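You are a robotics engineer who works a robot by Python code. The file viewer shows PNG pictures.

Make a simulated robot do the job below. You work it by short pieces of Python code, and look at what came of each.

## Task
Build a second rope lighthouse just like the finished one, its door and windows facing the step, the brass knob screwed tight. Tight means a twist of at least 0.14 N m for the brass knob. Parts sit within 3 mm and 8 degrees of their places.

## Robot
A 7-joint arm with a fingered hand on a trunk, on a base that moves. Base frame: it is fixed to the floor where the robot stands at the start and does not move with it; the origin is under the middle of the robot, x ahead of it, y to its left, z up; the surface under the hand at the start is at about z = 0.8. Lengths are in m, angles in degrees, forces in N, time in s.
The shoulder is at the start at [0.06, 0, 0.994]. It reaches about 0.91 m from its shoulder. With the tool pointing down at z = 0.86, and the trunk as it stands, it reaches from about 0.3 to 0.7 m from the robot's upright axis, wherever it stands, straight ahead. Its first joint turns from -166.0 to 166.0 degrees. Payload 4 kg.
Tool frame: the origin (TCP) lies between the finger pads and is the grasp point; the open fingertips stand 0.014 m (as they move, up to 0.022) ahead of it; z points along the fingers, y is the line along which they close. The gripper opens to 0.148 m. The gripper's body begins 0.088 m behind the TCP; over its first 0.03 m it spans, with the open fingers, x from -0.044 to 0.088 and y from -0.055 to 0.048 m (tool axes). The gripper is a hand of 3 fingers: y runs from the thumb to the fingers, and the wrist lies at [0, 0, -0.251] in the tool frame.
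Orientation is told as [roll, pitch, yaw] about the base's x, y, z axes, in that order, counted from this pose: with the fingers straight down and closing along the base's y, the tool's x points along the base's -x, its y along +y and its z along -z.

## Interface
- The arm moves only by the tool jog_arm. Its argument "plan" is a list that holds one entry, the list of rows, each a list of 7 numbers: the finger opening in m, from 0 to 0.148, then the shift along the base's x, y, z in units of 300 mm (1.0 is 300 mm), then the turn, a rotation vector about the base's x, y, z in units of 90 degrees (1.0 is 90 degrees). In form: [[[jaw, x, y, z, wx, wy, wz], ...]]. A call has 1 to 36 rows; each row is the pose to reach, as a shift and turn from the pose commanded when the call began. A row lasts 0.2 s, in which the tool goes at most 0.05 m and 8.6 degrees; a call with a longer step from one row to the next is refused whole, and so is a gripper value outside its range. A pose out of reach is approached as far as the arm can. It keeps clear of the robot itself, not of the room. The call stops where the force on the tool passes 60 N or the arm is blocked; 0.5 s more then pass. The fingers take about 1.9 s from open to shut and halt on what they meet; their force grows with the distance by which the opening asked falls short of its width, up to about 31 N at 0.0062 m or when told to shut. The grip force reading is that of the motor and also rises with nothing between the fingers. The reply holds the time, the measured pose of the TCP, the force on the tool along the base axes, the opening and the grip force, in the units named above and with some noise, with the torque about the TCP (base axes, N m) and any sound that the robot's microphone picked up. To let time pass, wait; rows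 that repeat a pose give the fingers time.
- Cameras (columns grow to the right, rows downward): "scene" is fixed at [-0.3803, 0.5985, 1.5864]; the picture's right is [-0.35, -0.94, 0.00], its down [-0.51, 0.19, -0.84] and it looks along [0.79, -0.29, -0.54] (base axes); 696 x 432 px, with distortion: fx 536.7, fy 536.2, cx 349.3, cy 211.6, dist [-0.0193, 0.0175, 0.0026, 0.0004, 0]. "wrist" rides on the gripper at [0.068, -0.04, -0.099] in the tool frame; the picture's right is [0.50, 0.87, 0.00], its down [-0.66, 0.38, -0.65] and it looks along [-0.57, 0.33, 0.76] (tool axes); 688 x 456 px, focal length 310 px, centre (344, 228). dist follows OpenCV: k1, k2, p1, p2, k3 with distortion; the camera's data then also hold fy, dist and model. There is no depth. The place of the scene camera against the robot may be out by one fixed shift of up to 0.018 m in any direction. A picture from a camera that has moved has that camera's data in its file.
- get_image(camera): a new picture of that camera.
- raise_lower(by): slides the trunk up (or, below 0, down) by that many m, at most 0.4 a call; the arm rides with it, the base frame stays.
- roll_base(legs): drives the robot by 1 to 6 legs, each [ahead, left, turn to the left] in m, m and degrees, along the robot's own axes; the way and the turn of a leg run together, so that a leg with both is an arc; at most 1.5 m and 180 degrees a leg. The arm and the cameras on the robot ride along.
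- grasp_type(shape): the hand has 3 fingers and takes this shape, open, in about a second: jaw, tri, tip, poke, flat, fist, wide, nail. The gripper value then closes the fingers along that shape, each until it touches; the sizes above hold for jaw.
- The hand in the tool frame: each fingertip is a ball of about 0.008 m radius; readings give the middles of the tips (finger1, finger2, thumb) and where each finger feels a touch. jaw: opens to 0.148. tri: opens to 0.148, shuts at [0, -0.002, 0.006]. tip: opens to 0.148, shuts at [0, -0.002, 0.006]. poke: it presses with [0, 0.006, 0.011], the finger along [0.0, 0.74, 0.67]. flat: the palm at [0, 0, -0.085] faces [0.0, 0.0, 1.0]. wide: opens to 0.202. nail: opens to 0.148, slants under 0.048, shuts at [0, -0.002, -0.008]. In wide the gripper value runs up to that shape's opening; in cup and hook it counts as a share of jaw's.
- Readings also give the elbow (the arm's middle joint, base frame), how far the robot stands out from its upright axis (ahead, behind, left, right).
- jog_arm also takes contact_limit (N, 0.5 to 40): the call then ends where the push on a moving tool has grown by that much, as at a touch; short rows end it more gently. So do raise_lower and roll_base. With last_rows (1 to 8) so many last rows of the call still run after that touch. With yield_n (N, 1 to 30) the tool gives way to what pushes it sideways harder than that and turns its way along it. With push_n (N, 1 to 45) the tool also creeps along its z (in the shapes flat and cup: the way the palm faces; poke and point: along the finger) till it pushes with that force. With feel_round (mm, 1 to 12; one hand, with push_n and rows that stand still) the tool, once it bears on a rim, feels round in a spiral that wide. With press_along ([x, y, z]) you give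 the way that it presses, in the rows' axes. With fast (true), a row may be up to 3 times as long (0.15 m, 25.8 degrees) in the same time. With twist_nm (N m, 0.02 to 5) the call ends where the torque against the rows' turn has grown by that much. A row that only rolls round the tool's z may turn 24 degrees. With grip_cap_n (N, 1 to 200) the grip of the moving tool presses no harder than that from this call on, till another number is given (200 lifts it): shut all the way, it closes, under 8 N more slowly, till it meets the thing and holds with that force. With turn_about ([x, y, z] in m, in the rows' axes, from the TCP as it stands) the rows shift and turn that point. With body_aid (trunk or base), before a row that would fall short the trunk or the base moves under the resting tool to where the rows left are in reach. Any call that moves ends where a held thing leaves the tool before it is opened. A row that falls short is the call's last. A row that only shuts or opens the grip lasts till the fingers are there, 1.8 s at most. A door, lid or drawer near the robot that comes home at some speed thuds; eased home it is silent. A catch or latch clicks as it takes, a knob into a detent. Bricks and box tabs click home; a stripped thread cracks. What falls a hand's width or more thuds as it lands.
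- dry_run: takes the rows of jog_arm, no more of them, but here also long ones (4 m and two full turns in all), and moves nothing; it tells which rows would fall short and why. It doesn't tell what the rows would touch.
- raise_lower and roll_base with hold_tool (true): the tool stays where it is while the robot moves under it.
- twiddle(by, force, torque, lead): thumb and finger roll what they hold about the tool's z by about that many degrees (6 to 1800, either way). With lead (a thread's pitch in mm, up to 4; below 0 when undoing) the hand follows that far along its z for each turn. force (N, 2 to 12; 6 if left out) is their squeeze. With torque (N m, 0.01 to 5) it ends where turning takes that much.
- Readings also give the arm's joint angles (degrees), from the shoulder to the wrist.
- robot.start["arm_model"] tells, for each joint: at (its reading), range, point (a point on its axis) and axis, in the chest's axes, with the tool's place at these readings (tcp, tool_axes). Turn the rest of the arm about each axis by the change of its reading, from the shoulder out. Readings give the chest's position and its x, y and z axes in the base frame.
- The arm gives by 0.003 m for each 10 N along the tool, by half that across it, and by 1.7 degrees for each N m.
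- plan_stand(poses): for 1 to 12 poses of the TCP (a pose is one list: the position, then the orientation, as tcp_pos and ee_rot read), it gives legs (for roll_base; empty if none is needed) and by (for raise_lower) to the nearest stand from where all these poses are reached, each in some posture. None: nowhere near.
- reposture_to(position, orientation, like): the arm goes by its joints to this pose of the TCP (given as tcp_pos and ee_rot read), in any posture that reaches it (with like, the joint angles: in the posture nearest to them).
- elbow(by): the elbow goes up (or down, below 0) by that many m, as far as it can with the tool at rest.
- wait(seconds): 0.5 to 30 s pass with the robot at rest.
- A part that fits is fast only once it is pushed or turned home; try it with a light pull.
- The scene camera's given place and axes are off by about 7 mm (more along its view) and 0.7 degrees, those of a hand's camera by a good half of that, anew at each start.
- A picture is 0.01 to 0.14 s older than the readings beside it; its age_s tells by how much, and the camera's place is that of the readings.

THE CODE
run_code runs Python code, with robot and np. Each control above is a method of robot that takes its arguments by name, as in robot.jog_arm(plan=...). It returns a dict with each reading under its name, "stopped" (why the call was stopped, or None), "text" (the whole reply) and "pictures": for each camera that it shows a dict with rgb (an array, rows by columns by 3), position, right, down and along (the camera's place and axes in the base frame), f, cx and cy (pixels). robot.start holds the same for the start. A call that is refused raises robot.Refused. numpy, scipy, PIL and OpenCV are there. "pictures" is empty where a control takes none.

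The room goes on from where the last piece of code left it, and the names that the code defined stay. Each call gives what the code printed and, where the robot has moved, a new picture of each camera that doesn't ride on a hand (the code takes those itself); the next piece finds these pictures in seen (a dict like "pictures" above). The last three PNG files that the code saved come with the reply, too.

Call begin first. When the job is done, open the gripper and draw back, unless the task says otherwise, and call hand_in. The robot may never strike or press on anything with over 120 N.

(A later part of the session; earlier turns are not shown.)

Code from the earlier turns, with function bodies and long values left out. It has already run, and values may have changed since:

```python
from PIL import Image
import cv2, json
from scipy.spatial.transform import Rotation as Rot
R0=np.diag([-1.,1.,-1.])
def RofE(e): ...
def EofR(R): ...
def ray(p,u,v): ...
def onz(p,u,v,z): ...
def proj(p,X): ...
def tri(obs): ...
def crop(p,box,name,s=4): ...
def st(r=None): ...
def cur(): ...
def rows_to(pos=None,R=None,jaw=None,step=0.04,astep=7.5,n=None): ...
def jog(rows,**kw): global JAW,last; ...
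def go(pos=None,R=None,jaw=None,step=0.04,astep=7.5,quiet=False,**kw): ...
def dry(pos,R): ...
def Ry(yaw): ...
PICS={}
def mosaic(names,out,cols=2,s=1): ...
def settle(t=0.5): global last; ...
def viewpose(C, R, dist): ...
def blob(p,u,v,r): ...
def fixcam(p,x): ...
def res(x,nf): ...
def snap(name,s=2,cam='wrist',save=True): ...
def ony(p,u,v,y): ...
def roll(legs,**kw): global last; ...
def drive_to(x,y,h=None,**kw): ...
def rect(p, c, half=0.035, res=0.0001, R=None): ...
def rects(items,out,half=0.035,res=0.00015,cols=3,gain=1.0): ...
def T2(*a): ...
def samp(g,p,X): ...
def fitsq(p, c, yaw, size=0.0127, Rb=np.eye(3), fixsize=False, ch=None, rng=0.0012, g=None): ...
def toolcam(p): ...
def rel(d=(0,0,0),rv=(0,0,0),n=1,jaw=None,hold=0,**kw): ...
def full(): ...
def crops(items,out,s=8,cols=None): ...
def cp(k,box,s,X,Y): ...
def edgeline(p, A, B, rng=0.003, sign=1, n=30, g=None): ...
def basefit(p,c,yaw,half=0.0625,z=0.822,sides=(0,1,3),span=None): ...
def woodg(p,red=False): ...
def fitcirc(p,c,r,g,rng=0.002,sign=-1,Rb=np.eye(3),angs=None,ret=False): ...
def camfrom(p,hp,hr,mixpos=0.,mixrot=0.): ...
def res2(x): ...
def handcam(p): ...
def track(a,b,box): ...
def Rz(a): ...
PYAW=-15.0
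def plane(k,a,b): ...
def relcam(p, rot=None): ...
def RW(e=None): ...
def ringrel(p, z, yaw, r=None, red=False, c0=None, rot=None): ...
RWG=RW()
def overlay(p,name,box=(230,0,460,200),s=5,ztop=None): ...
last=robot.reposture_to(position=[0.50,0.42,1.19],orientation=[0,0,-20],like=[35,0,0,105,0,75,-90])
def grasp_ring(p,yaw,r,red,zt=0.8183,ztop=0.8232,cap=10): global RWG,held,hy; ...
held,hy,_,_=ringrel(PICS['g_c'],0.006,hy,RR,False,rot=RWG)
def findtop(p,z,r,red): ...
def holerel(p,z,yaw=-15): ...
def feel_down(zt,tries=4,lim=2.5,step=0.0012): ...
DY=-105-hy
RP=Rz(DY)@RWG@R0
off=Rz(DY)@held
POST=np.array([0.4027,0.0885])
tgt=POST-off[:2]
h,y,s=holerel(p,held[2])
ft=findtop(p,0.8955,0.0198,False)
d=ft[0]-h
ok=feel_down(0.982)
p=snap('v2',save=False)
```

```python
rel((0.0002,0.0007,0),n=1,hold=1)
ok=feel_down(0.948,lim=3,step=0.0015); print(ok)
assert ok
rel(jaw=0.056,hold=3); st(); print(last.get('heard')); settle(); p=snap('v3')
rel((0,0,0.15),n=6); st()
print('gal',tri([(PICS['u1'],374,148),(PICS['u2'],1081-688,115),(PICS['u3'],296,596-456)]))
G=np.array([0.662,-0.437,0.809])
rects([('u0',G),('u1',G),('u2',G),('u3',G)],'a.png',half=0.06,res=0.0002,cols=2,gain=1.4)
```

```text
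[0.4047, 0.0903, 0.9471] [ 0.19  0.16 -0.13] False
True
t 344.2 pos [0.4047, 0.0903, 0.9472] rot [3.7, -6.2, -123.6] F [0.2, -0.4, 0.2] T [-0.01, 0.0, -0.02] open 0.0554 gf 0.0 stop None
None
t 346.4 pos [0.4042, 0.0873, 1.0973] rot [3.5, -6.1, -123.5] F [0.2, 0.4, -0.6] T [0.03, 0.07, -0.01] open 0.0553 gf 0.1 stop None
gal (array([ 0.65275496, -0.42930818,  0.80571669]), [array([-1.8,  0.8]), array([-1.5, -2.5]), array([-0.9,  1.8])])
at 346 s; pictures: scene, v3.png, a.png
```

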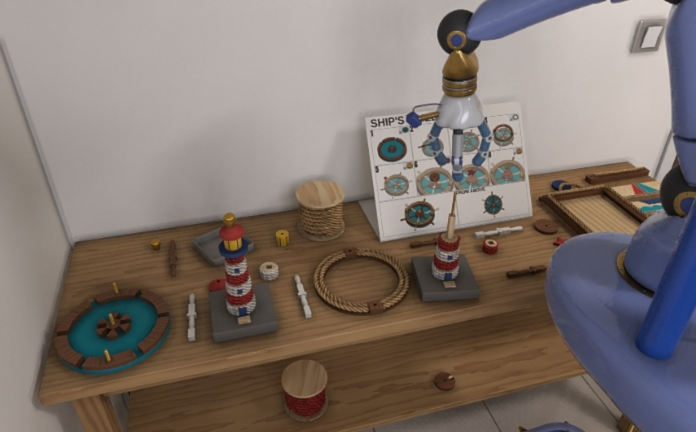

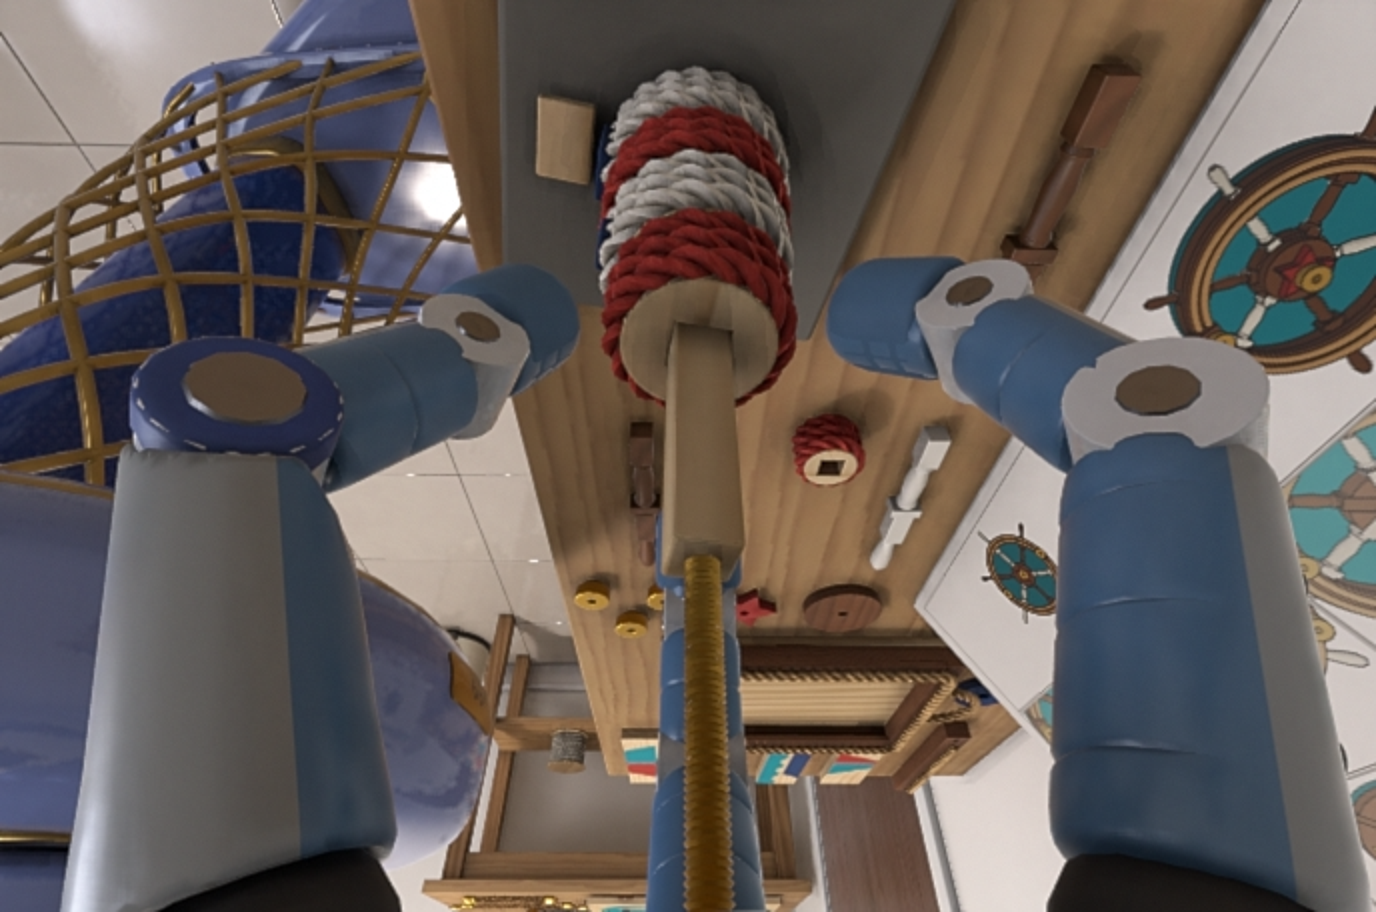

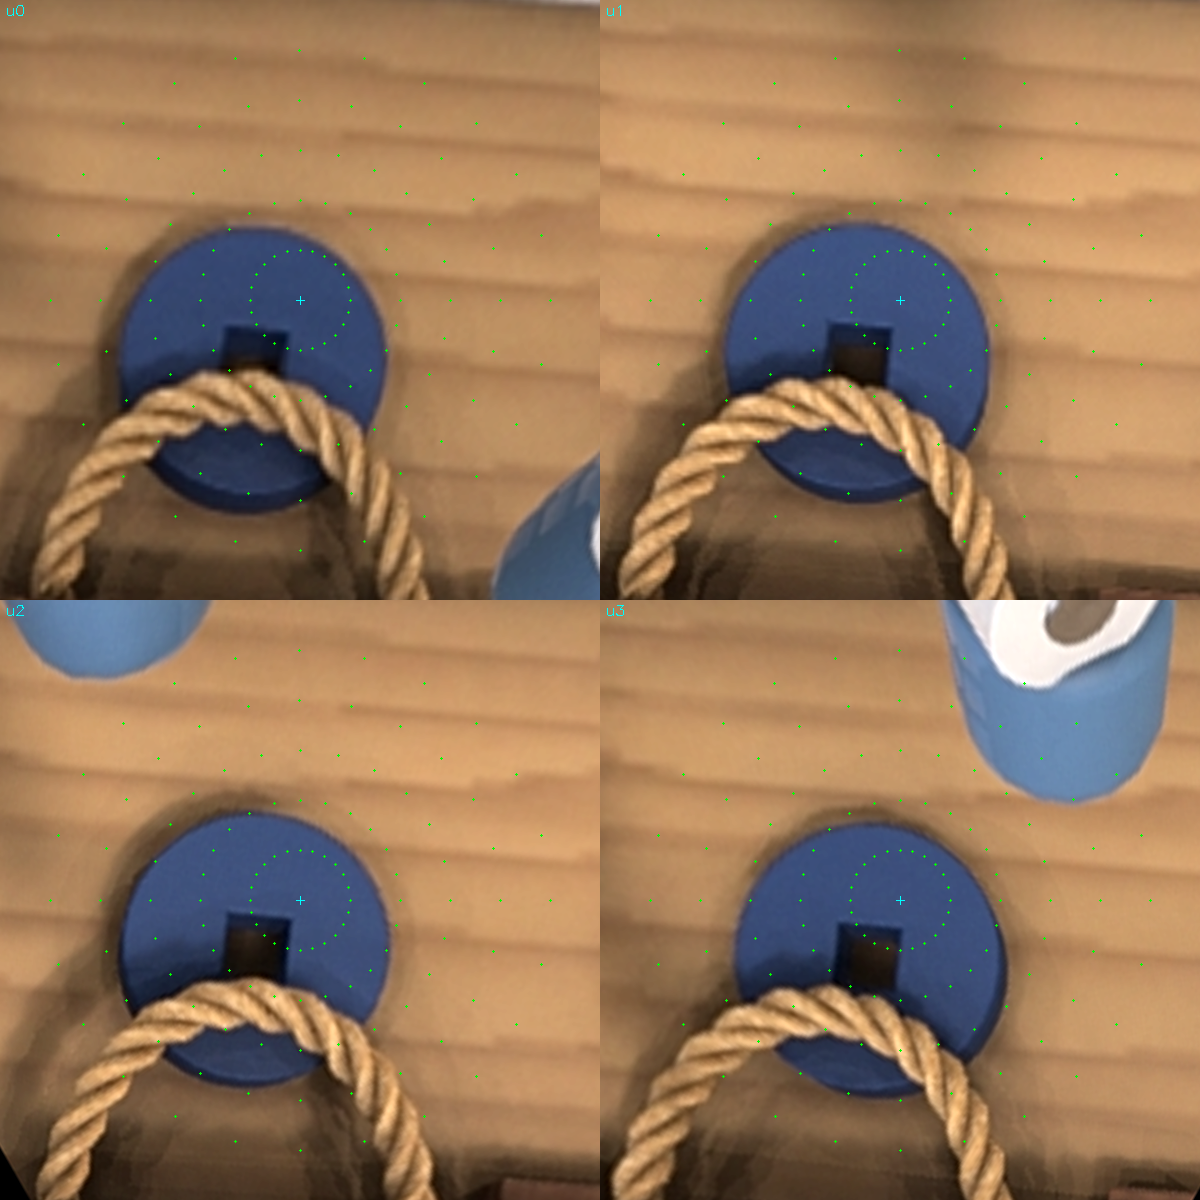

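```python
RD=Rot.from_euler('y',-3,degrees=True).as_matrix()@Ry(-35)
go([0.46,-0.2,1.12],Ry(-70))
go([0.60,-0.42,0.97],RD,jaw=0.03)
go([0.655,-0.428,0.87],RD,jaw=0.03); settle(); p=snap('w0'); full()
def blueg(p):
    rgb=p['rgb'].astype(float); return (rgb[...,2]-rgb[...,0])/(rgb.sum(2)+1)*255
```

```text
t 348.3 pos [0.4596, -0.1997, 1.1195] rot [0.5, 0.0, -70.0] F [-0.4, -1.2, -0.4] T [0.0, 0.02, 0.01] open 0.0553 gf 0.0 stop None
t 350.4 pos [0.6, -0.4189, 0.9694] rot [1.6, -2.1, -35.1] F [-0.4, -0.1, -0.2] T [-0.03, 0.0, 0.02] open 0.0293 gf 0.1 stop None
t 351.4 pos [0.6547, -0.4284, 0.8697] rot [1.6, -2.4, -35.2] F [-1.0, 0.2, -0.1] T [0.02, 0.02, 0.0] open 0.0293 gf 0.0 stop None
{'mean force': [-0.21, 0.13, 0.18], 'fingertips': [[0.02, 0.0116, 0.0061], [-0.0204, 0.0114, 0.0058], [0.0002, -0.0226, 0.005]], 'joint angles': [26.0, 59.4, 0.0, 67.6, 1.6, 50.0, -81.5], 'elbow': [0.3879, -0.3057, 1.2874]}
at 352 s; pictures: scene, w0.png
```

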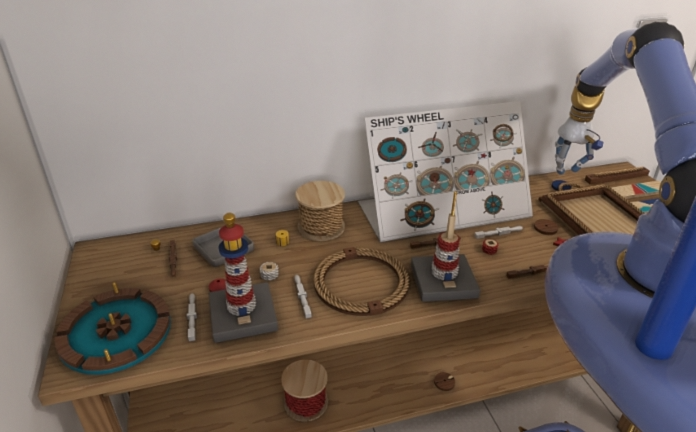

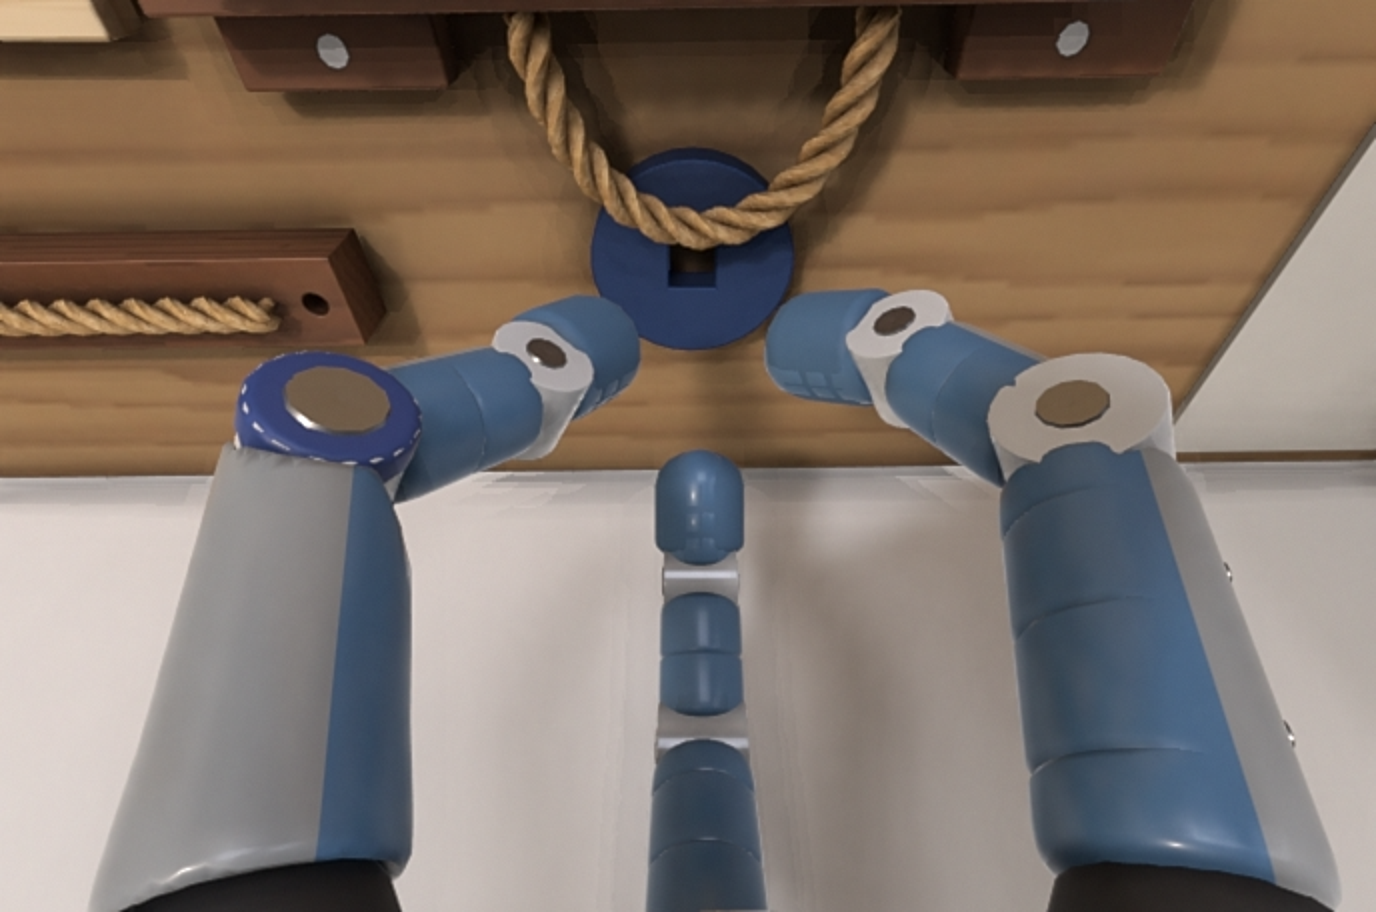

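```python
angs=np.arange(-100,91,5)
gc=fitcirc(p,(0.651,-0.429,0.809),0.0265,blueg(p),rng=0.004,angs=angs); print(gc)
for k in('u1','u2','u3'): print(fitcirc(PICS[k],(0.651,-0.429,0.809),0.0265,blueg(PICS[k]),rng=0.004,angs=np.arange(-70,70,5)))
print('loop apex',onz(p,700/2,248/2,0.82),'cleat',onz(p,958/2,80/2,0.812),onz(p,1162/2,75/2,0.812),'bar',onz(p,385/2,310/2,0.8),'wall',onz(p,700/2,468/2,.8))
G=gc[0]
go([G[0]+0.013,G[1],0.84],RD,jaw=0.004,step=0.01); rel(hold=3); st(); full()
rel((0,0,-0.022),n=16,contact_limit=2.5); settle(); st(); full(); p=snap('w1')
```

```text
(array([ 0.65026453, -0.42815386,  0.809     ]), np.float64(0.02653689555067771), 9.9286447569344e-05)
(array([ 0.6506545 , -0.42822124,  0.809     ]), np.float64(0.026495161121341506), 4.3005371736661106e-05)
(array([ 0.65256281, -0.42786371,  0.809     ]), np.float64(0.026846793196895626), 8.195412039672538e-05)
(array([ 0.65104289, -0.43047394,  0.809     ]), np.float64(0.02634065417362071), 6.699917909730426e-05)
loop apex [ 0.64087247 -0.42552527  0.82      ] cleat [ 0.61289251 -0.36839266  0.812     ] [ 0.61611414 -0.32576569  0.812     ] bar [ 0.66040846 -0.51951311  0.8       ] wall [ 0.7353069  -0.43294086  0.8       ]
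t 353.1 pos [0.6634, -0.428, 0.8419] rot [1.8, -2.6, -35.3] F [0.5, -0.3, -0.2] T [0.01, -0.03, 0.0] open 0.0067 gf 0.0 stop None
t 354.0 pos [0.6633, -0.4281, 0.8415] rot [1.7, -2.6, -35.3] F [-0.2, 0.2, 0.8] T [-0.03, 0.0, -0.01] open 0.0047 gf 0.1 stop None
{'mean force': [-0.08, -0.07, 0.02], 'fingertips': [[0.0091, 0.0049, 0.0057], [-0.0079, 0.0046, 0.0062], [0.0001, -0.01, 0.006]], 'joint angles': [25.7, 64.1, 0.1, 63.8, 1.5, 49.2, -81.1], 'elbow': [0.3972, -0.3089, 1.2619], "joints allow a turn about the tool's z of": [280.0, -110.0]}
t 358.0 pos [0.664, -0.4274, 0.8245] rot [1.7, -2.6, -35.3] F [-0.5, -0.7, 2.4] T [0.03, 0.01, 0.0] open 0.0044 gf 0.1 stop None
{'mean force': [-0.14, -0.27, 1.51], 'fingertips': [[0.0081, 0.0053, 0.0059], [-0.0079, 0.0046, 0.0062], [0.0001, -0.01, 0.006]], 'touch': [[0.01, 0.0003, 0.0149], None, None], 'joint angles': [25.7, 66.0, 0.2, 63.1, 1.4, 48.0, -81.0], 'elbow': [0.4027, -0.3088, 1.249]}
at 358 s; pictures: scene, w1.png
```

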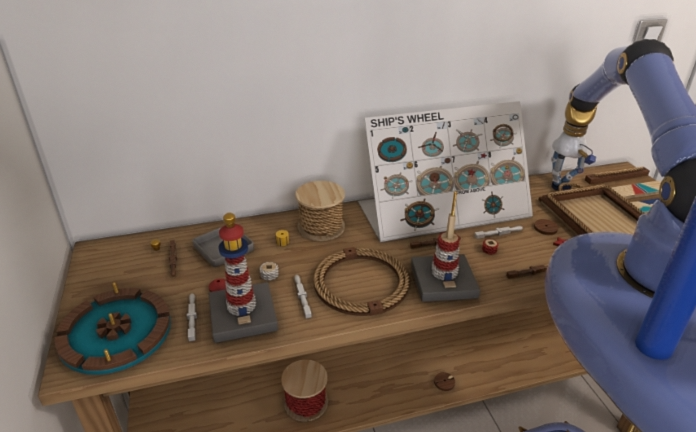

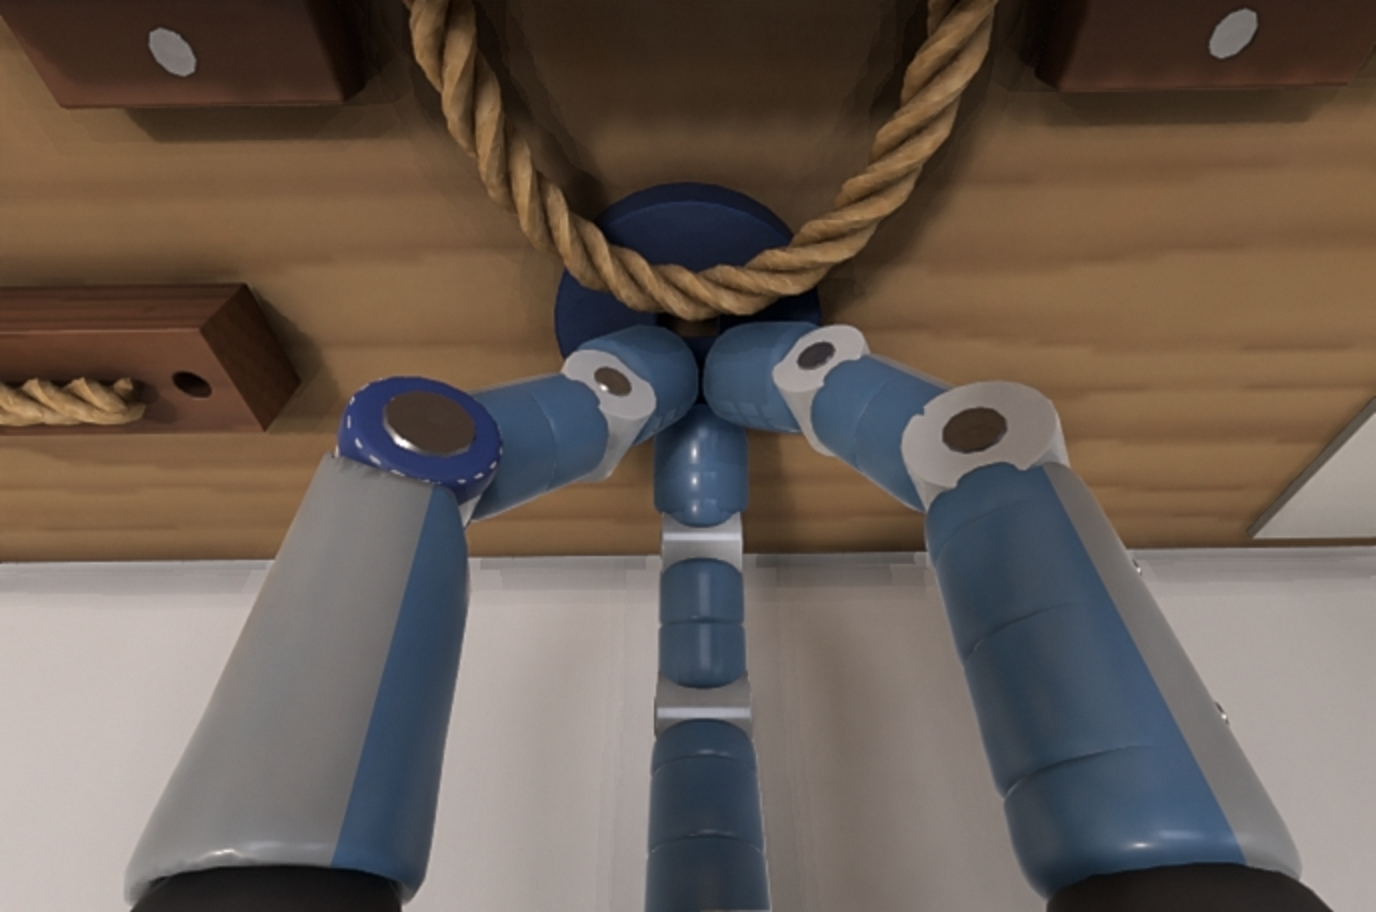

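```python
rel((0.006,0.010,0),n=5,push_n=4); st(); full(); p=snap('w2',save=False)
rel((0.011,0.040,0),n=14,push_n=4); st(); full(); p=snap('w3',save=False)
rel((-0.004,0,0.04),n=4,hold=1); rel(jaw=0.063,d=(-0.014,0,0.0),n=2,hold=3); st(); p=snap('w4',save=False)
mosaic(['w2','w3','w4'],'m.png')
```

```text
t 359.5 pos [0.6693, -0.4183, 0.8237] rot [1.7, -2.6, -35.2] F [-0.2, -1.0, 4.8] T [0.0, 0.06, 0.0] open 0.0049 gf 0.0 stop None
{'fingertips': [[0.0091, 0.0059, 0.0065], [-0.0079, 0.0046, 0.0062], [0.0001, -0.01, 0.006]], 'touch': [[0.0107, 0.0014, 0.0148], None, [0.0011, -0.0114, 0.0155]], 'joint angles': [24.5, 66.3, 0.1, 62.6, 1.4, 48.2, -79.9], 'elbow': [0.4054, -0.3043, 1.2501], "joints allow a turn about the tool's z of": [280.0, -110.0]}
t 362.8 pos [0.6804, -0.3781, 0.8231] rot [1.7, -2.6, -35.2] F [-0.4, -0.5, 2.5] T [0.04, 0.06, 0.0] open 0.0048 gf 0.1 stop None
{'fingertips': [[0.009, 0.0039, 0.0049], [-0.0079, 0.0046, 0.0062], [-0.0005, -0.0092, 0.0052]], 'touch': [[0.0094, -0.0009, 0.0148], None, [0.0052, -0.0084, 0.0143]], 'joint angles': [20.5, 65.5, 0.0, 64.4, 1.3, 47.1, -75.9], 'elbow': [0.4141, -0.2831, 1.2528], "joints allow a turn about the tool's z of": [280.0, -120.0]}
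t 365.2 pos [0.6632, -0.3774, 0.8632] rot [1.7, -2.6, -35.3] F [-0.2, -1.1, 0.2] T [0.0, 0.02, 0.02] open 0.0621 gf 0.0 stop None
at 365 s; pictures: scene, m.png
```

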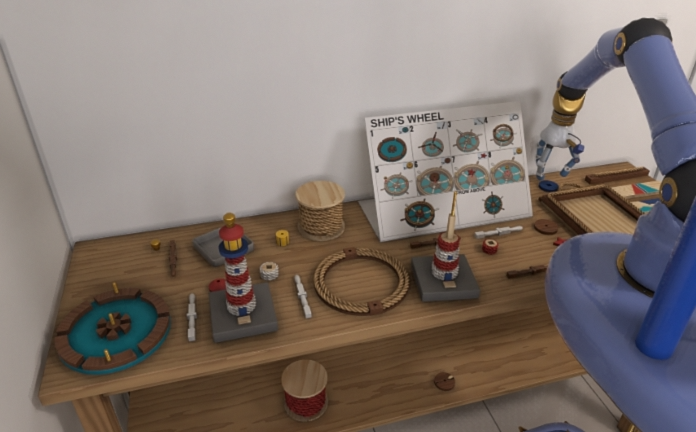

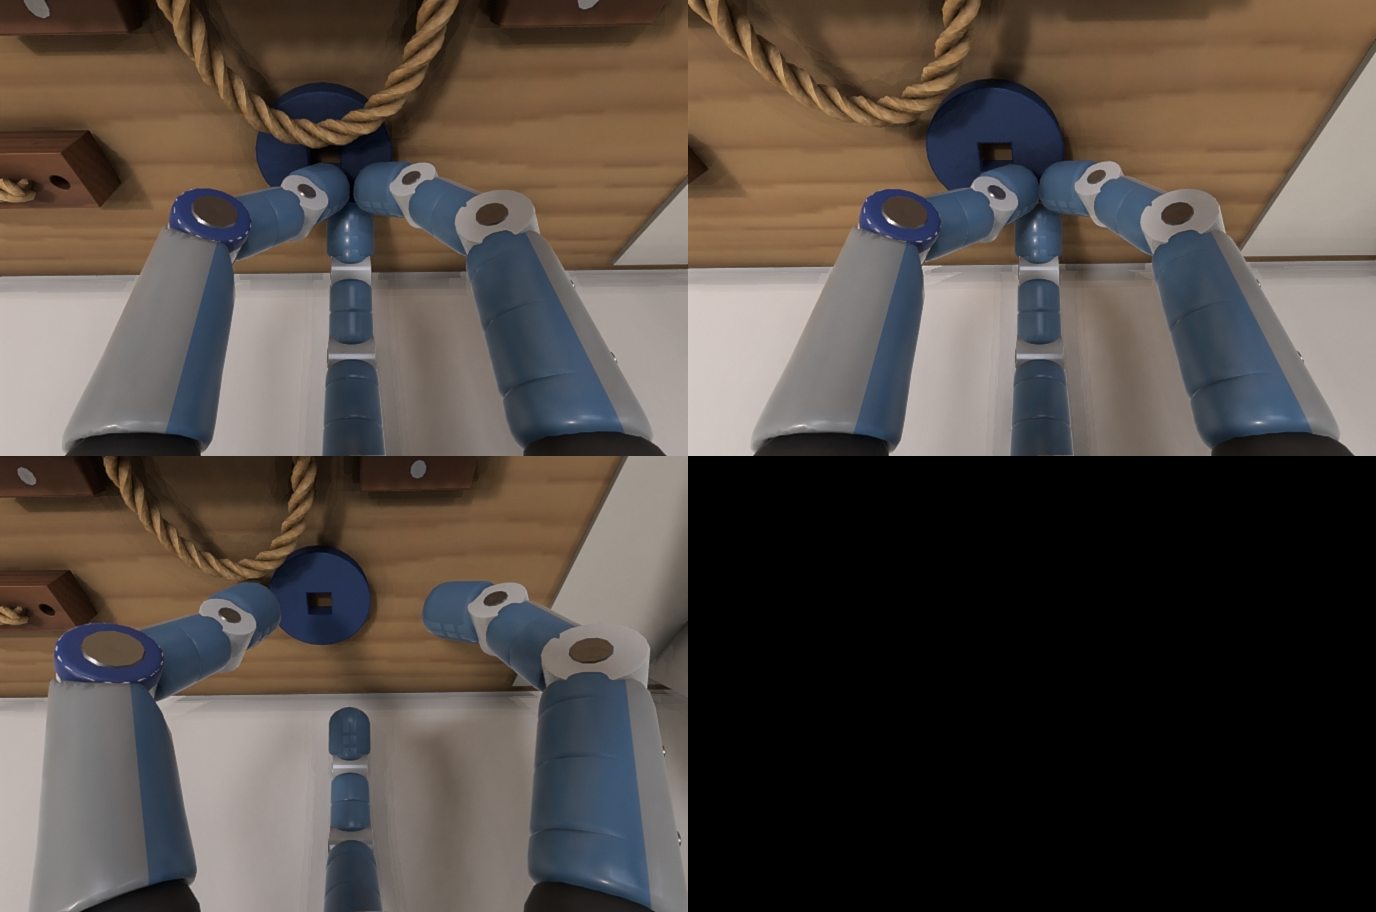

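```python
gc=fitcirc(p,onz(p,320,146,0.81),0.0265,blueg(p),rng=0.004,angs=np.arange(-50,130,5)); print(gc); G=gc[0]
go([G[0]-0.002,G[1],0.86],Ry(5)); settle(); p=snap('w5')
gc=fitcirc(p,G,0.0265,blueg(p),rng=0.004,angs=np.arange(-60,130,5)); print(gc); G=gc[0]
im=rect(p,(G[0],G[1],0.818),0.08,0.0002).copy()
for a in(35,155,275): cv2.circle(im,(int(400-np.sin(np.radians(a))*0.04/0.0002),int(400-np.cos(np.radians(a))*0.04/0.0002)),45,(0,255,0),1)
Image.fromarray(im).save('a.png')
```

```text
(array([ 0.6609439 , -0.39170842,  0.81      ]), np.float64(0.026426285402543673), 0.00010879126470369303)
t 366.8 pos [0.6576, -0.3918, 0.8597] rot [0.1, 0.1, 5.4] F [0.3, -0.3, -1.0] T [0.03, 0.01, 0.02] open 0.0622 gf 0.0 stop None
(array([ 0.6612748 , -0.39442227,  0.81      ]), np.float64(0.025999464357416995), 6.021320040190213e-05)
at 367 s; pictures: scene, w5.png, a.png
```

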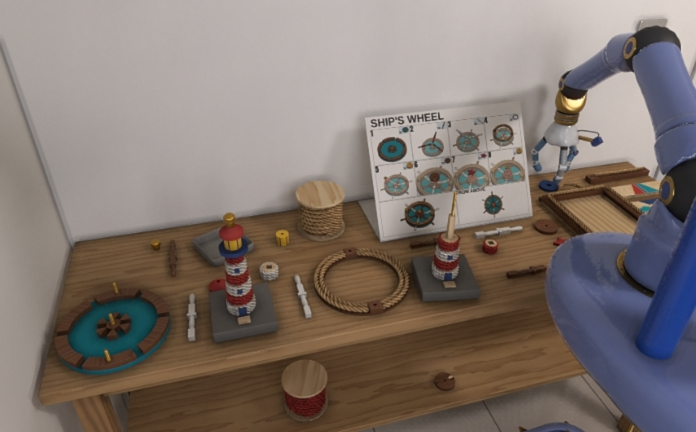

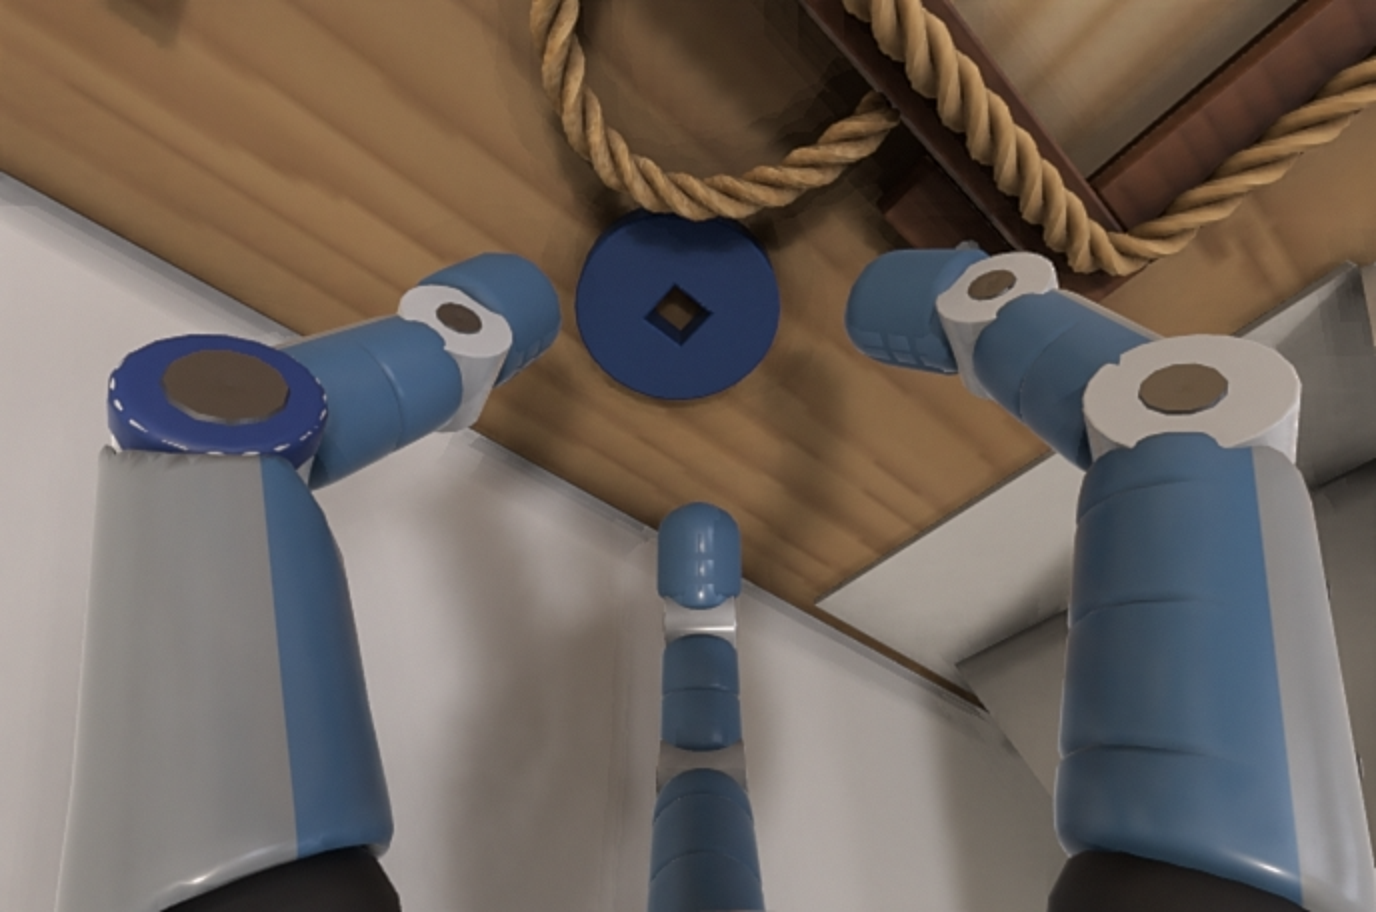

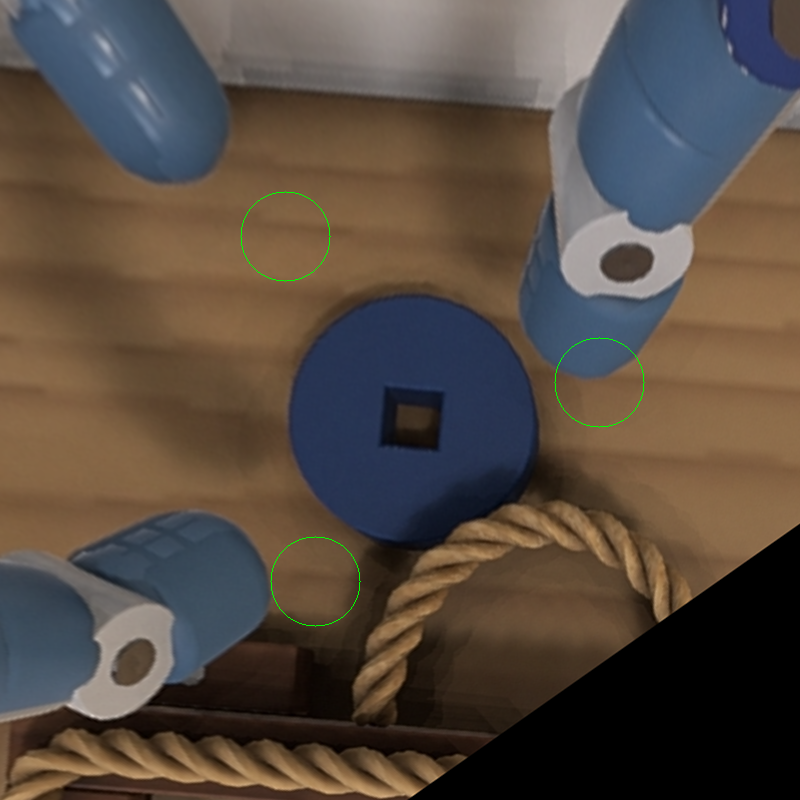

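```python
q=relcam(p); gr=fitcirc(q,G-np.array(last['tcp_pos']),0.0265,blueg(p),rng=0.004,angs=np.arange(-60,130,5)); print(gr)
rel((gr[0][0],gr[0][1],-0.012),rv=(0,0,-4),n=3,hold=1); st()
rel((0,0,0.812-last['tcp_pos'][2]),n=18,contact_limit=2.5); settle(); st(); full(); p=snap('w6',save=False)
assert last['tcp_pos'][2]<0.8175
rel((0,0,0.0008),n=1,hold=1)
rel(jaw=0.0,n=1,hold=2,grip_cap_n=10); st(); full(); RWG=RW(); p=snap('w7',save=False)
rel((0.004,0.012,0.002),n=4,hold=1); st()
rel((0,0.0,0.04),n=8,contact_limit=3); st(); full(); p=snap('w8',save=False)
mosaic(['w6','w7','w8'],'m.png')
```

```text
(array([ 0.00393099, -0.00290265, -0.0497    ]), np.float64(0.02617353160675025), 6.27923042581932e-05)
t 368.3 pos [0.6628, -0.396, 0.8487] rot [-0.1, 0.2, 1.4] F [0.1, -0.7, -1.1] T [-0.01, -0.02, 0.03] open 0.0622 gf 0.1 stop None
t 373.0 pos [0.6633, -0.3943, 0.8157] rot [-0.1, 0.1, 1.4] F [0.2, 0.5, 1.3] T [0.01, -0.05, -0.01] open 0.0624 gf 0.0 stop None
{'mean force': [-0.28, -0.23, 1.07], 'fingertips': [[0.0347, 0.0192, 0.0059], [-0.0342, 0.02, 0.0056], [0.0003, -0.0391, 0.0057]], 'touch': [None, [-0.0342, 0.0191, 0.015], None], 'joint angles': [26.3, 67.2, 7.8, 62.9, -9.4, 50.6, -108.3], 'elbow': [0.4024, -0.3089, 1.2451]}
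t 374.7 pos [0.6616, -0.3942, 0.8157] rot [-0.1, 0.2, 1.4] F [-0.8, -0.7, 1.0] T [0.0, 0.01, 0.02] open 0.0483 gf 10.3 stop None
{'mean force': [-0.05, 0.0, 0.29], 'fingertips': [[0.0276, 0.0159, 0.0051], [-0.027, 0.0163, 0.0064], [-0.0006, -0.0326, 0.0062]], 'touch': [[0.0242, 0.0132, 0.0075], [-0.022, 0.0124, 0.0065], [-0.0001, -0.0257, 0.0073]], 'joint angles': [26.2, 67.0, 7.8, 63.2, -9.4, 50.5, -108.2], 'elbow': [0.4037, -0.3095, 1.2431], "joints allow a turn about the tool's z of": [310.0, -80.0]}
t 375.9 pos [0.6665, -0.3838, 0.8194] rot [-0.4, 0.1, 1.3] F [-0.2, -1.3, 6.1] T [-0.16, -0.01, 0.06] open 0.0452 gf 9.4 stop None
t 377.9 pos [0.667, -0.3839, 0.8581] rot [-0.1, 0.1, 1.4] F [-0.6, -0.5, 0.2] T [0.0, -0.03, 0.0] open 0.045 gf 10.1 stop None
{'fingertips': [[0.0238, 0.0134, 0.0035], [-0.0225, 0.0126, 0.0033], [0.0005, -0.0282, 0.0049]], 'touch': [[0.0245, 0.0084, 0.0142], [-0.0234, 0.0088, 0.0129], [0.0009, -0.03, 0.013]], 'joint angles': [25.4, 62.1, 8.3, 64.9, -9.2, 53.6, -107.0], 'elbow': [0.3964, -0.3017, 1.2745], "joints allow a turn about the tool's z of": [310.0, -80.0]}
at 378 s; pictures: scene, m.png
```

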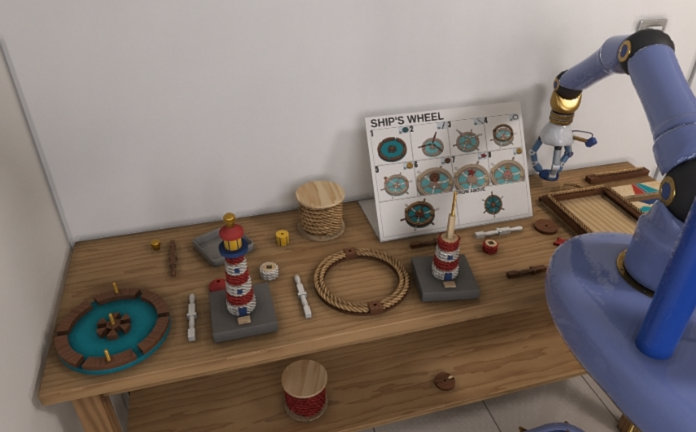

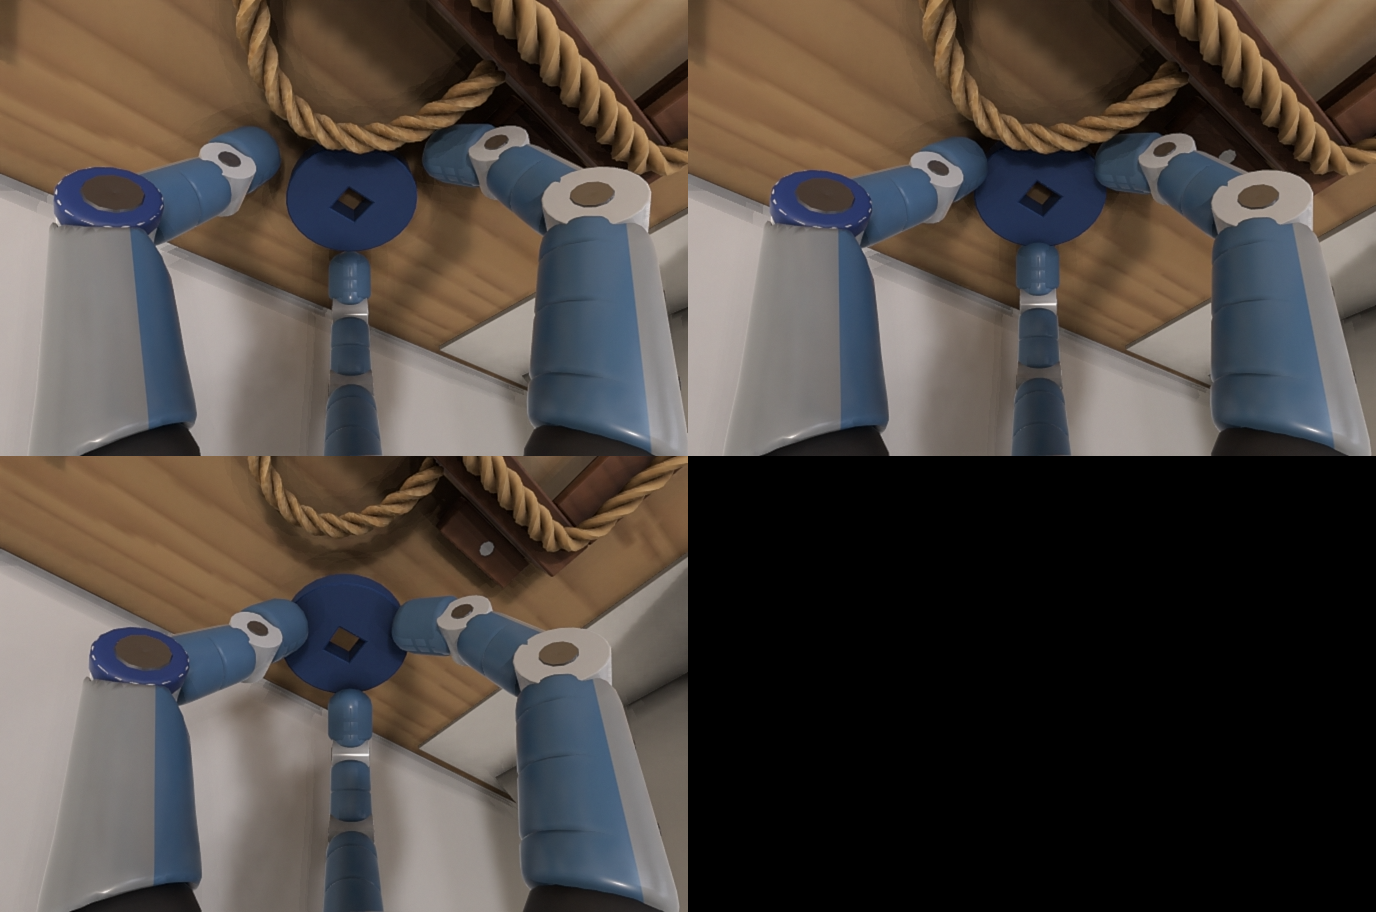

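```python
for k in('w6','w7','w8'):
    q=relcam(PICS[k]); r=fitsq(q,onz(q,*({'w6':(349,201),'w7':(353,198),'w8':(344,186)}[k]),-0.006),-4,ch=2,rng=0.0015); print(k,r)
crops([('w7',(250,110,450,290)),('w8',(250,100,450,280))],'a.png',3)
rel((0,0,-0.044),n=22,contact_limit=2.0); settle(); st(); full(); p=snap('w9')
```

```text
w6 (array([-0.00113147,  0.00038939, -0.006     ]), np.float64(-5.493953775981745), np.float64(0.01256567835256438), 4.169666328812126e-05)
w7 (array([-0.00357152, -0.00094963, -0.006     ]), np.float64(-5.20244900887712), np.float64(0.012496430368357264), 3.978648589687048e-05)
w8 (array([-0.00621305, -0.00593876, -0.006     ]), np.float64(-1.5954409035560897), np.float64(0.01216566283321024), 9.673200614863899e-05)
t 383.0 pos [0.6675, -0.3836, 0.8209] rot [-0.2, 0.2, 1.4] F [-0.6, -0.3, 1.0] T [-0.03, -0.03, -0.04] open 0.045 gf 10.2 stop None
{'mean force': [-0.17, -0.01, 0.61], 'fingertips': [[0.0238, 0.0134, 0.0035], [-0.0225, 0.0126, 0.0033], [0.0005, -0.0282, 0.0049]], 'touch': [[0.0246, 0.0087, 0.013], [-0.0226, 0.0095, 0.0129], [0.0011, -0.0309, 0.0132]], 'joint angles': [25.2, 66.4, 8.0, 63.6, -9.7, 50.8, -106.9], 'elbow': [0.4058, -0.3022, 1.2476]}
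at 383 s; pictures: scene, a.png, w9.png
```

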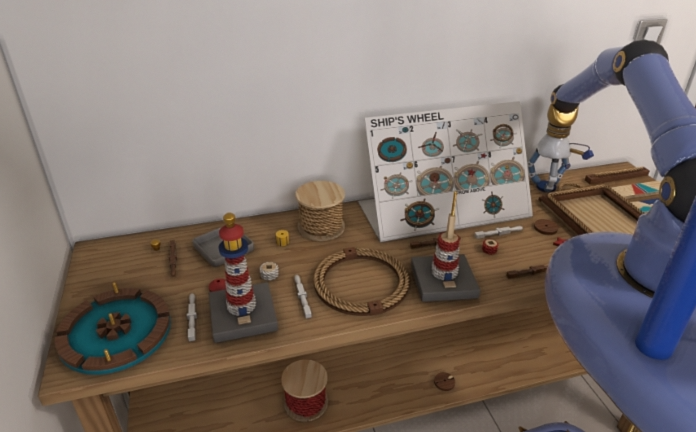

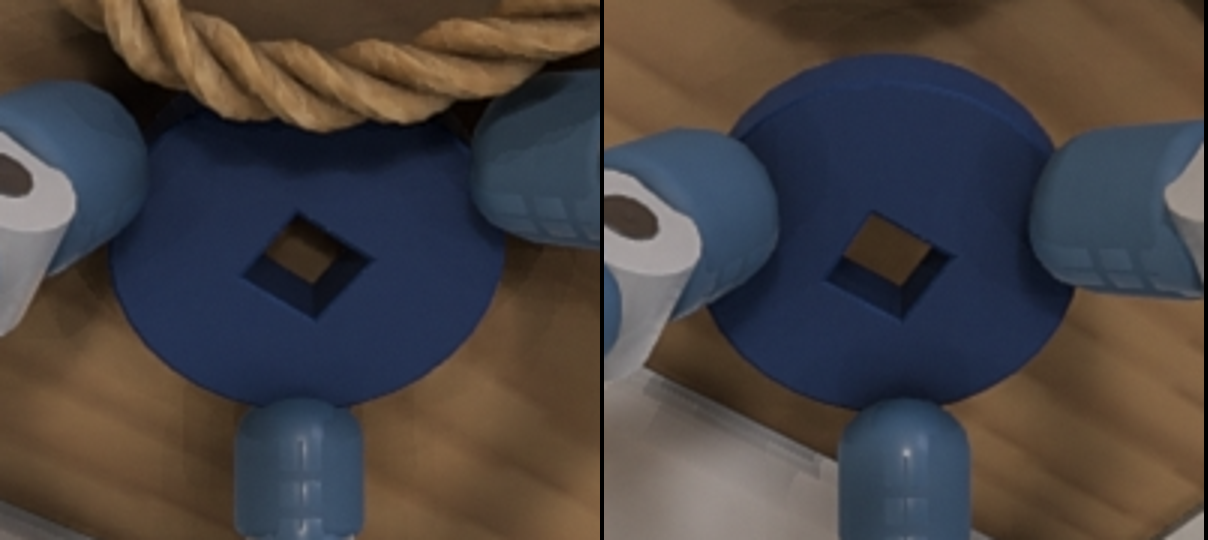

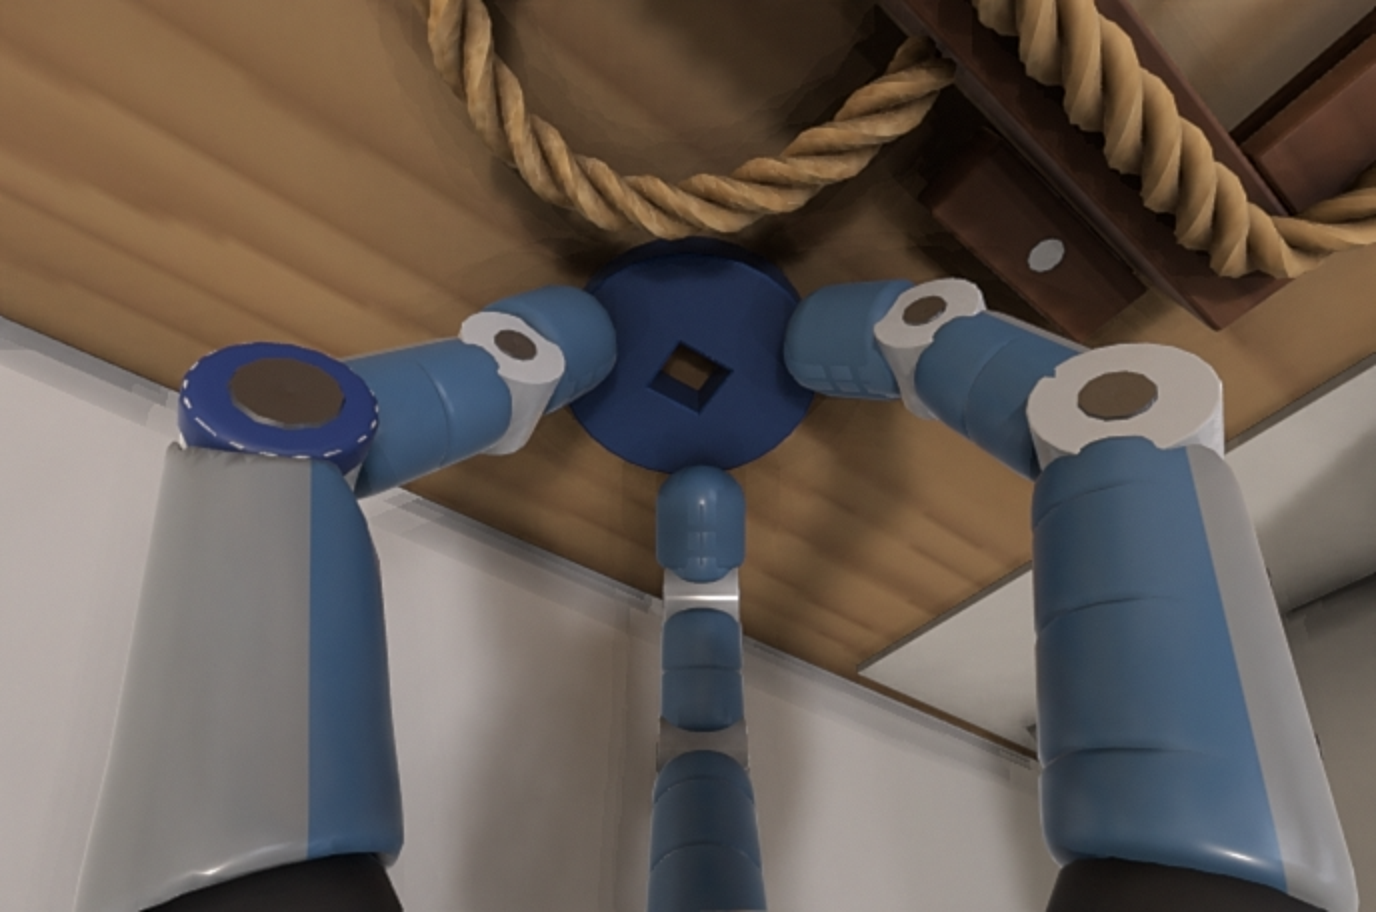

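```python
rel((0,0,0.001),jaw=0.064,n=1,hold=3); st(); 
rel((0,0,0.012),n=2,hold=1); settle(); p=snap('x0',save=False)
q=relcam(p); gr=fitcirc(q,(0,0,0.8095-last['tcp_pos'][2]),0.0265,blueg(p),rng=0.004,angs=np.r_[np.arange(-40,10,5),np.arange(50,120,5),np.arange(190,240,5)]); print(gr)
rel((gr[0][0],gr[0][1],-0.004),n=1,hold=1); st()
rel((0,0,0.810-last['tcp_pos'][2]),n=14,contact_limit=3); settle(); st(); full(); p=snap('x1',save=False)
rel(jaw=0.0,n=1,hold=2,grip_cap_n=4); st(); full(); RWG=RW(); p=snap('x2',save=False)
rel((0.0,0.002,0.02),n=6,hold=2); st(); full(); p=snap('x3',save=False)
mosaic(['x0','x1','x2','x3'],'m.png')
```

```text
t 383.9 pos [0.6656, -0.383, 0.8226] rot [-0.1, 0.2, 1.4] F [0.8, 0.2, -0.4] T [0.0, 0.03, 0.01] open 0.0642 gf 0.1 stop None
(array([-0.00324798, -0.00558607, -0.0232    ]), np.float64(0.026822973704275086), 0.00017877531530928025)
t 385.8 pos [0.6626, -0.3884, 0.8296] rot [-0.1, 0.2, 1.4] F [-0.3, -0.6, -1.3] T [0.0, 0.01, -0.01] open 0.0644 gf 0.1 stop None
t 389.5 pos [0.6634, -0.3878, 0.8146] rot [-0.1, 0.1, 1.4] F [0.2, 0.5, 1.3] T [0.05, -0.05, 0.01] open 0.0651 gf 0.1 stop None
{'mean force': [-0.56, 0.07, 1.34], 'fingertips': [[0.0354, 0.0201, 0.0067], [-0.0339, 0.0207, 0.0056], [-0.0001, -0.0393, 0.0063]], 'touch': [None, [-0.0355, 0.0183, 0.015], None], 'joint angles': [25.9, 66.9, 8.2, 63.6, -9.9, 50.2, -107.4], 'elbow': [0.4047, -0.3091, 1.2454]}
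t 391.0 pos [0.6621, -0.389, 0.8143] rot [-0.1, 0.2, 1.4] F [-0.2, 0.0, 1.1] T [0.02, -0.03, 0.0] open 0.0504 gf 3.6 stop None
{'mean force': [0.26, 0.52, 1.39], 'fingertips': [[0.0295, 0.0161, 0.0059], [-0.0273, 0.0161, 0.0058], [-0.0002, -0.0324, 0.0062]], 'touch': [[0.0237, 0.0138, 0.0063], [-0.0228, 0.0125, 0.0066], [0.0015, -0.0272, 0.0062]], 'joint angles': [25.9, 66.8, 8.1, 63.9, -9.9, 50.1, -107.4], 'elbow': [0.4051, -0.3098, 1.2491], "joints allow a turn about the tool's z of": [310.0, -80.0]}
t 392.7 pos [0.6639, -0.3873, 0.8346] rot [-0.1, 0.1, 1.4] F [-1.1, 1.0, 0.0] T [-0.02, 0.0, 0.01] open 0.0504 gf 3.8 stop None
{'mean force': [0.08, -0.12, 0.11], 'fingertips': [[0.0295, 0.0161, 0.0059], [-0.0273, 0.0161, 0.0058], [-0.0002, -0.0324, 0.0062]], 'touch': [[0.0241, 0.0133, 0.0054], [-0.024, 0.0132, 0.0064], [0.001, -0.0276, 0.0077]], 'joint angles': [25.9, 64.4, 8.4, 64.9, -9.8, 51.4, -107.2], 'elbow': [0.4015, -0.3042, 1.2598], "joints allow a turn about the tool's z of": [310.0, -80.0]}
at 393 s; pictures: scene, m.png
```

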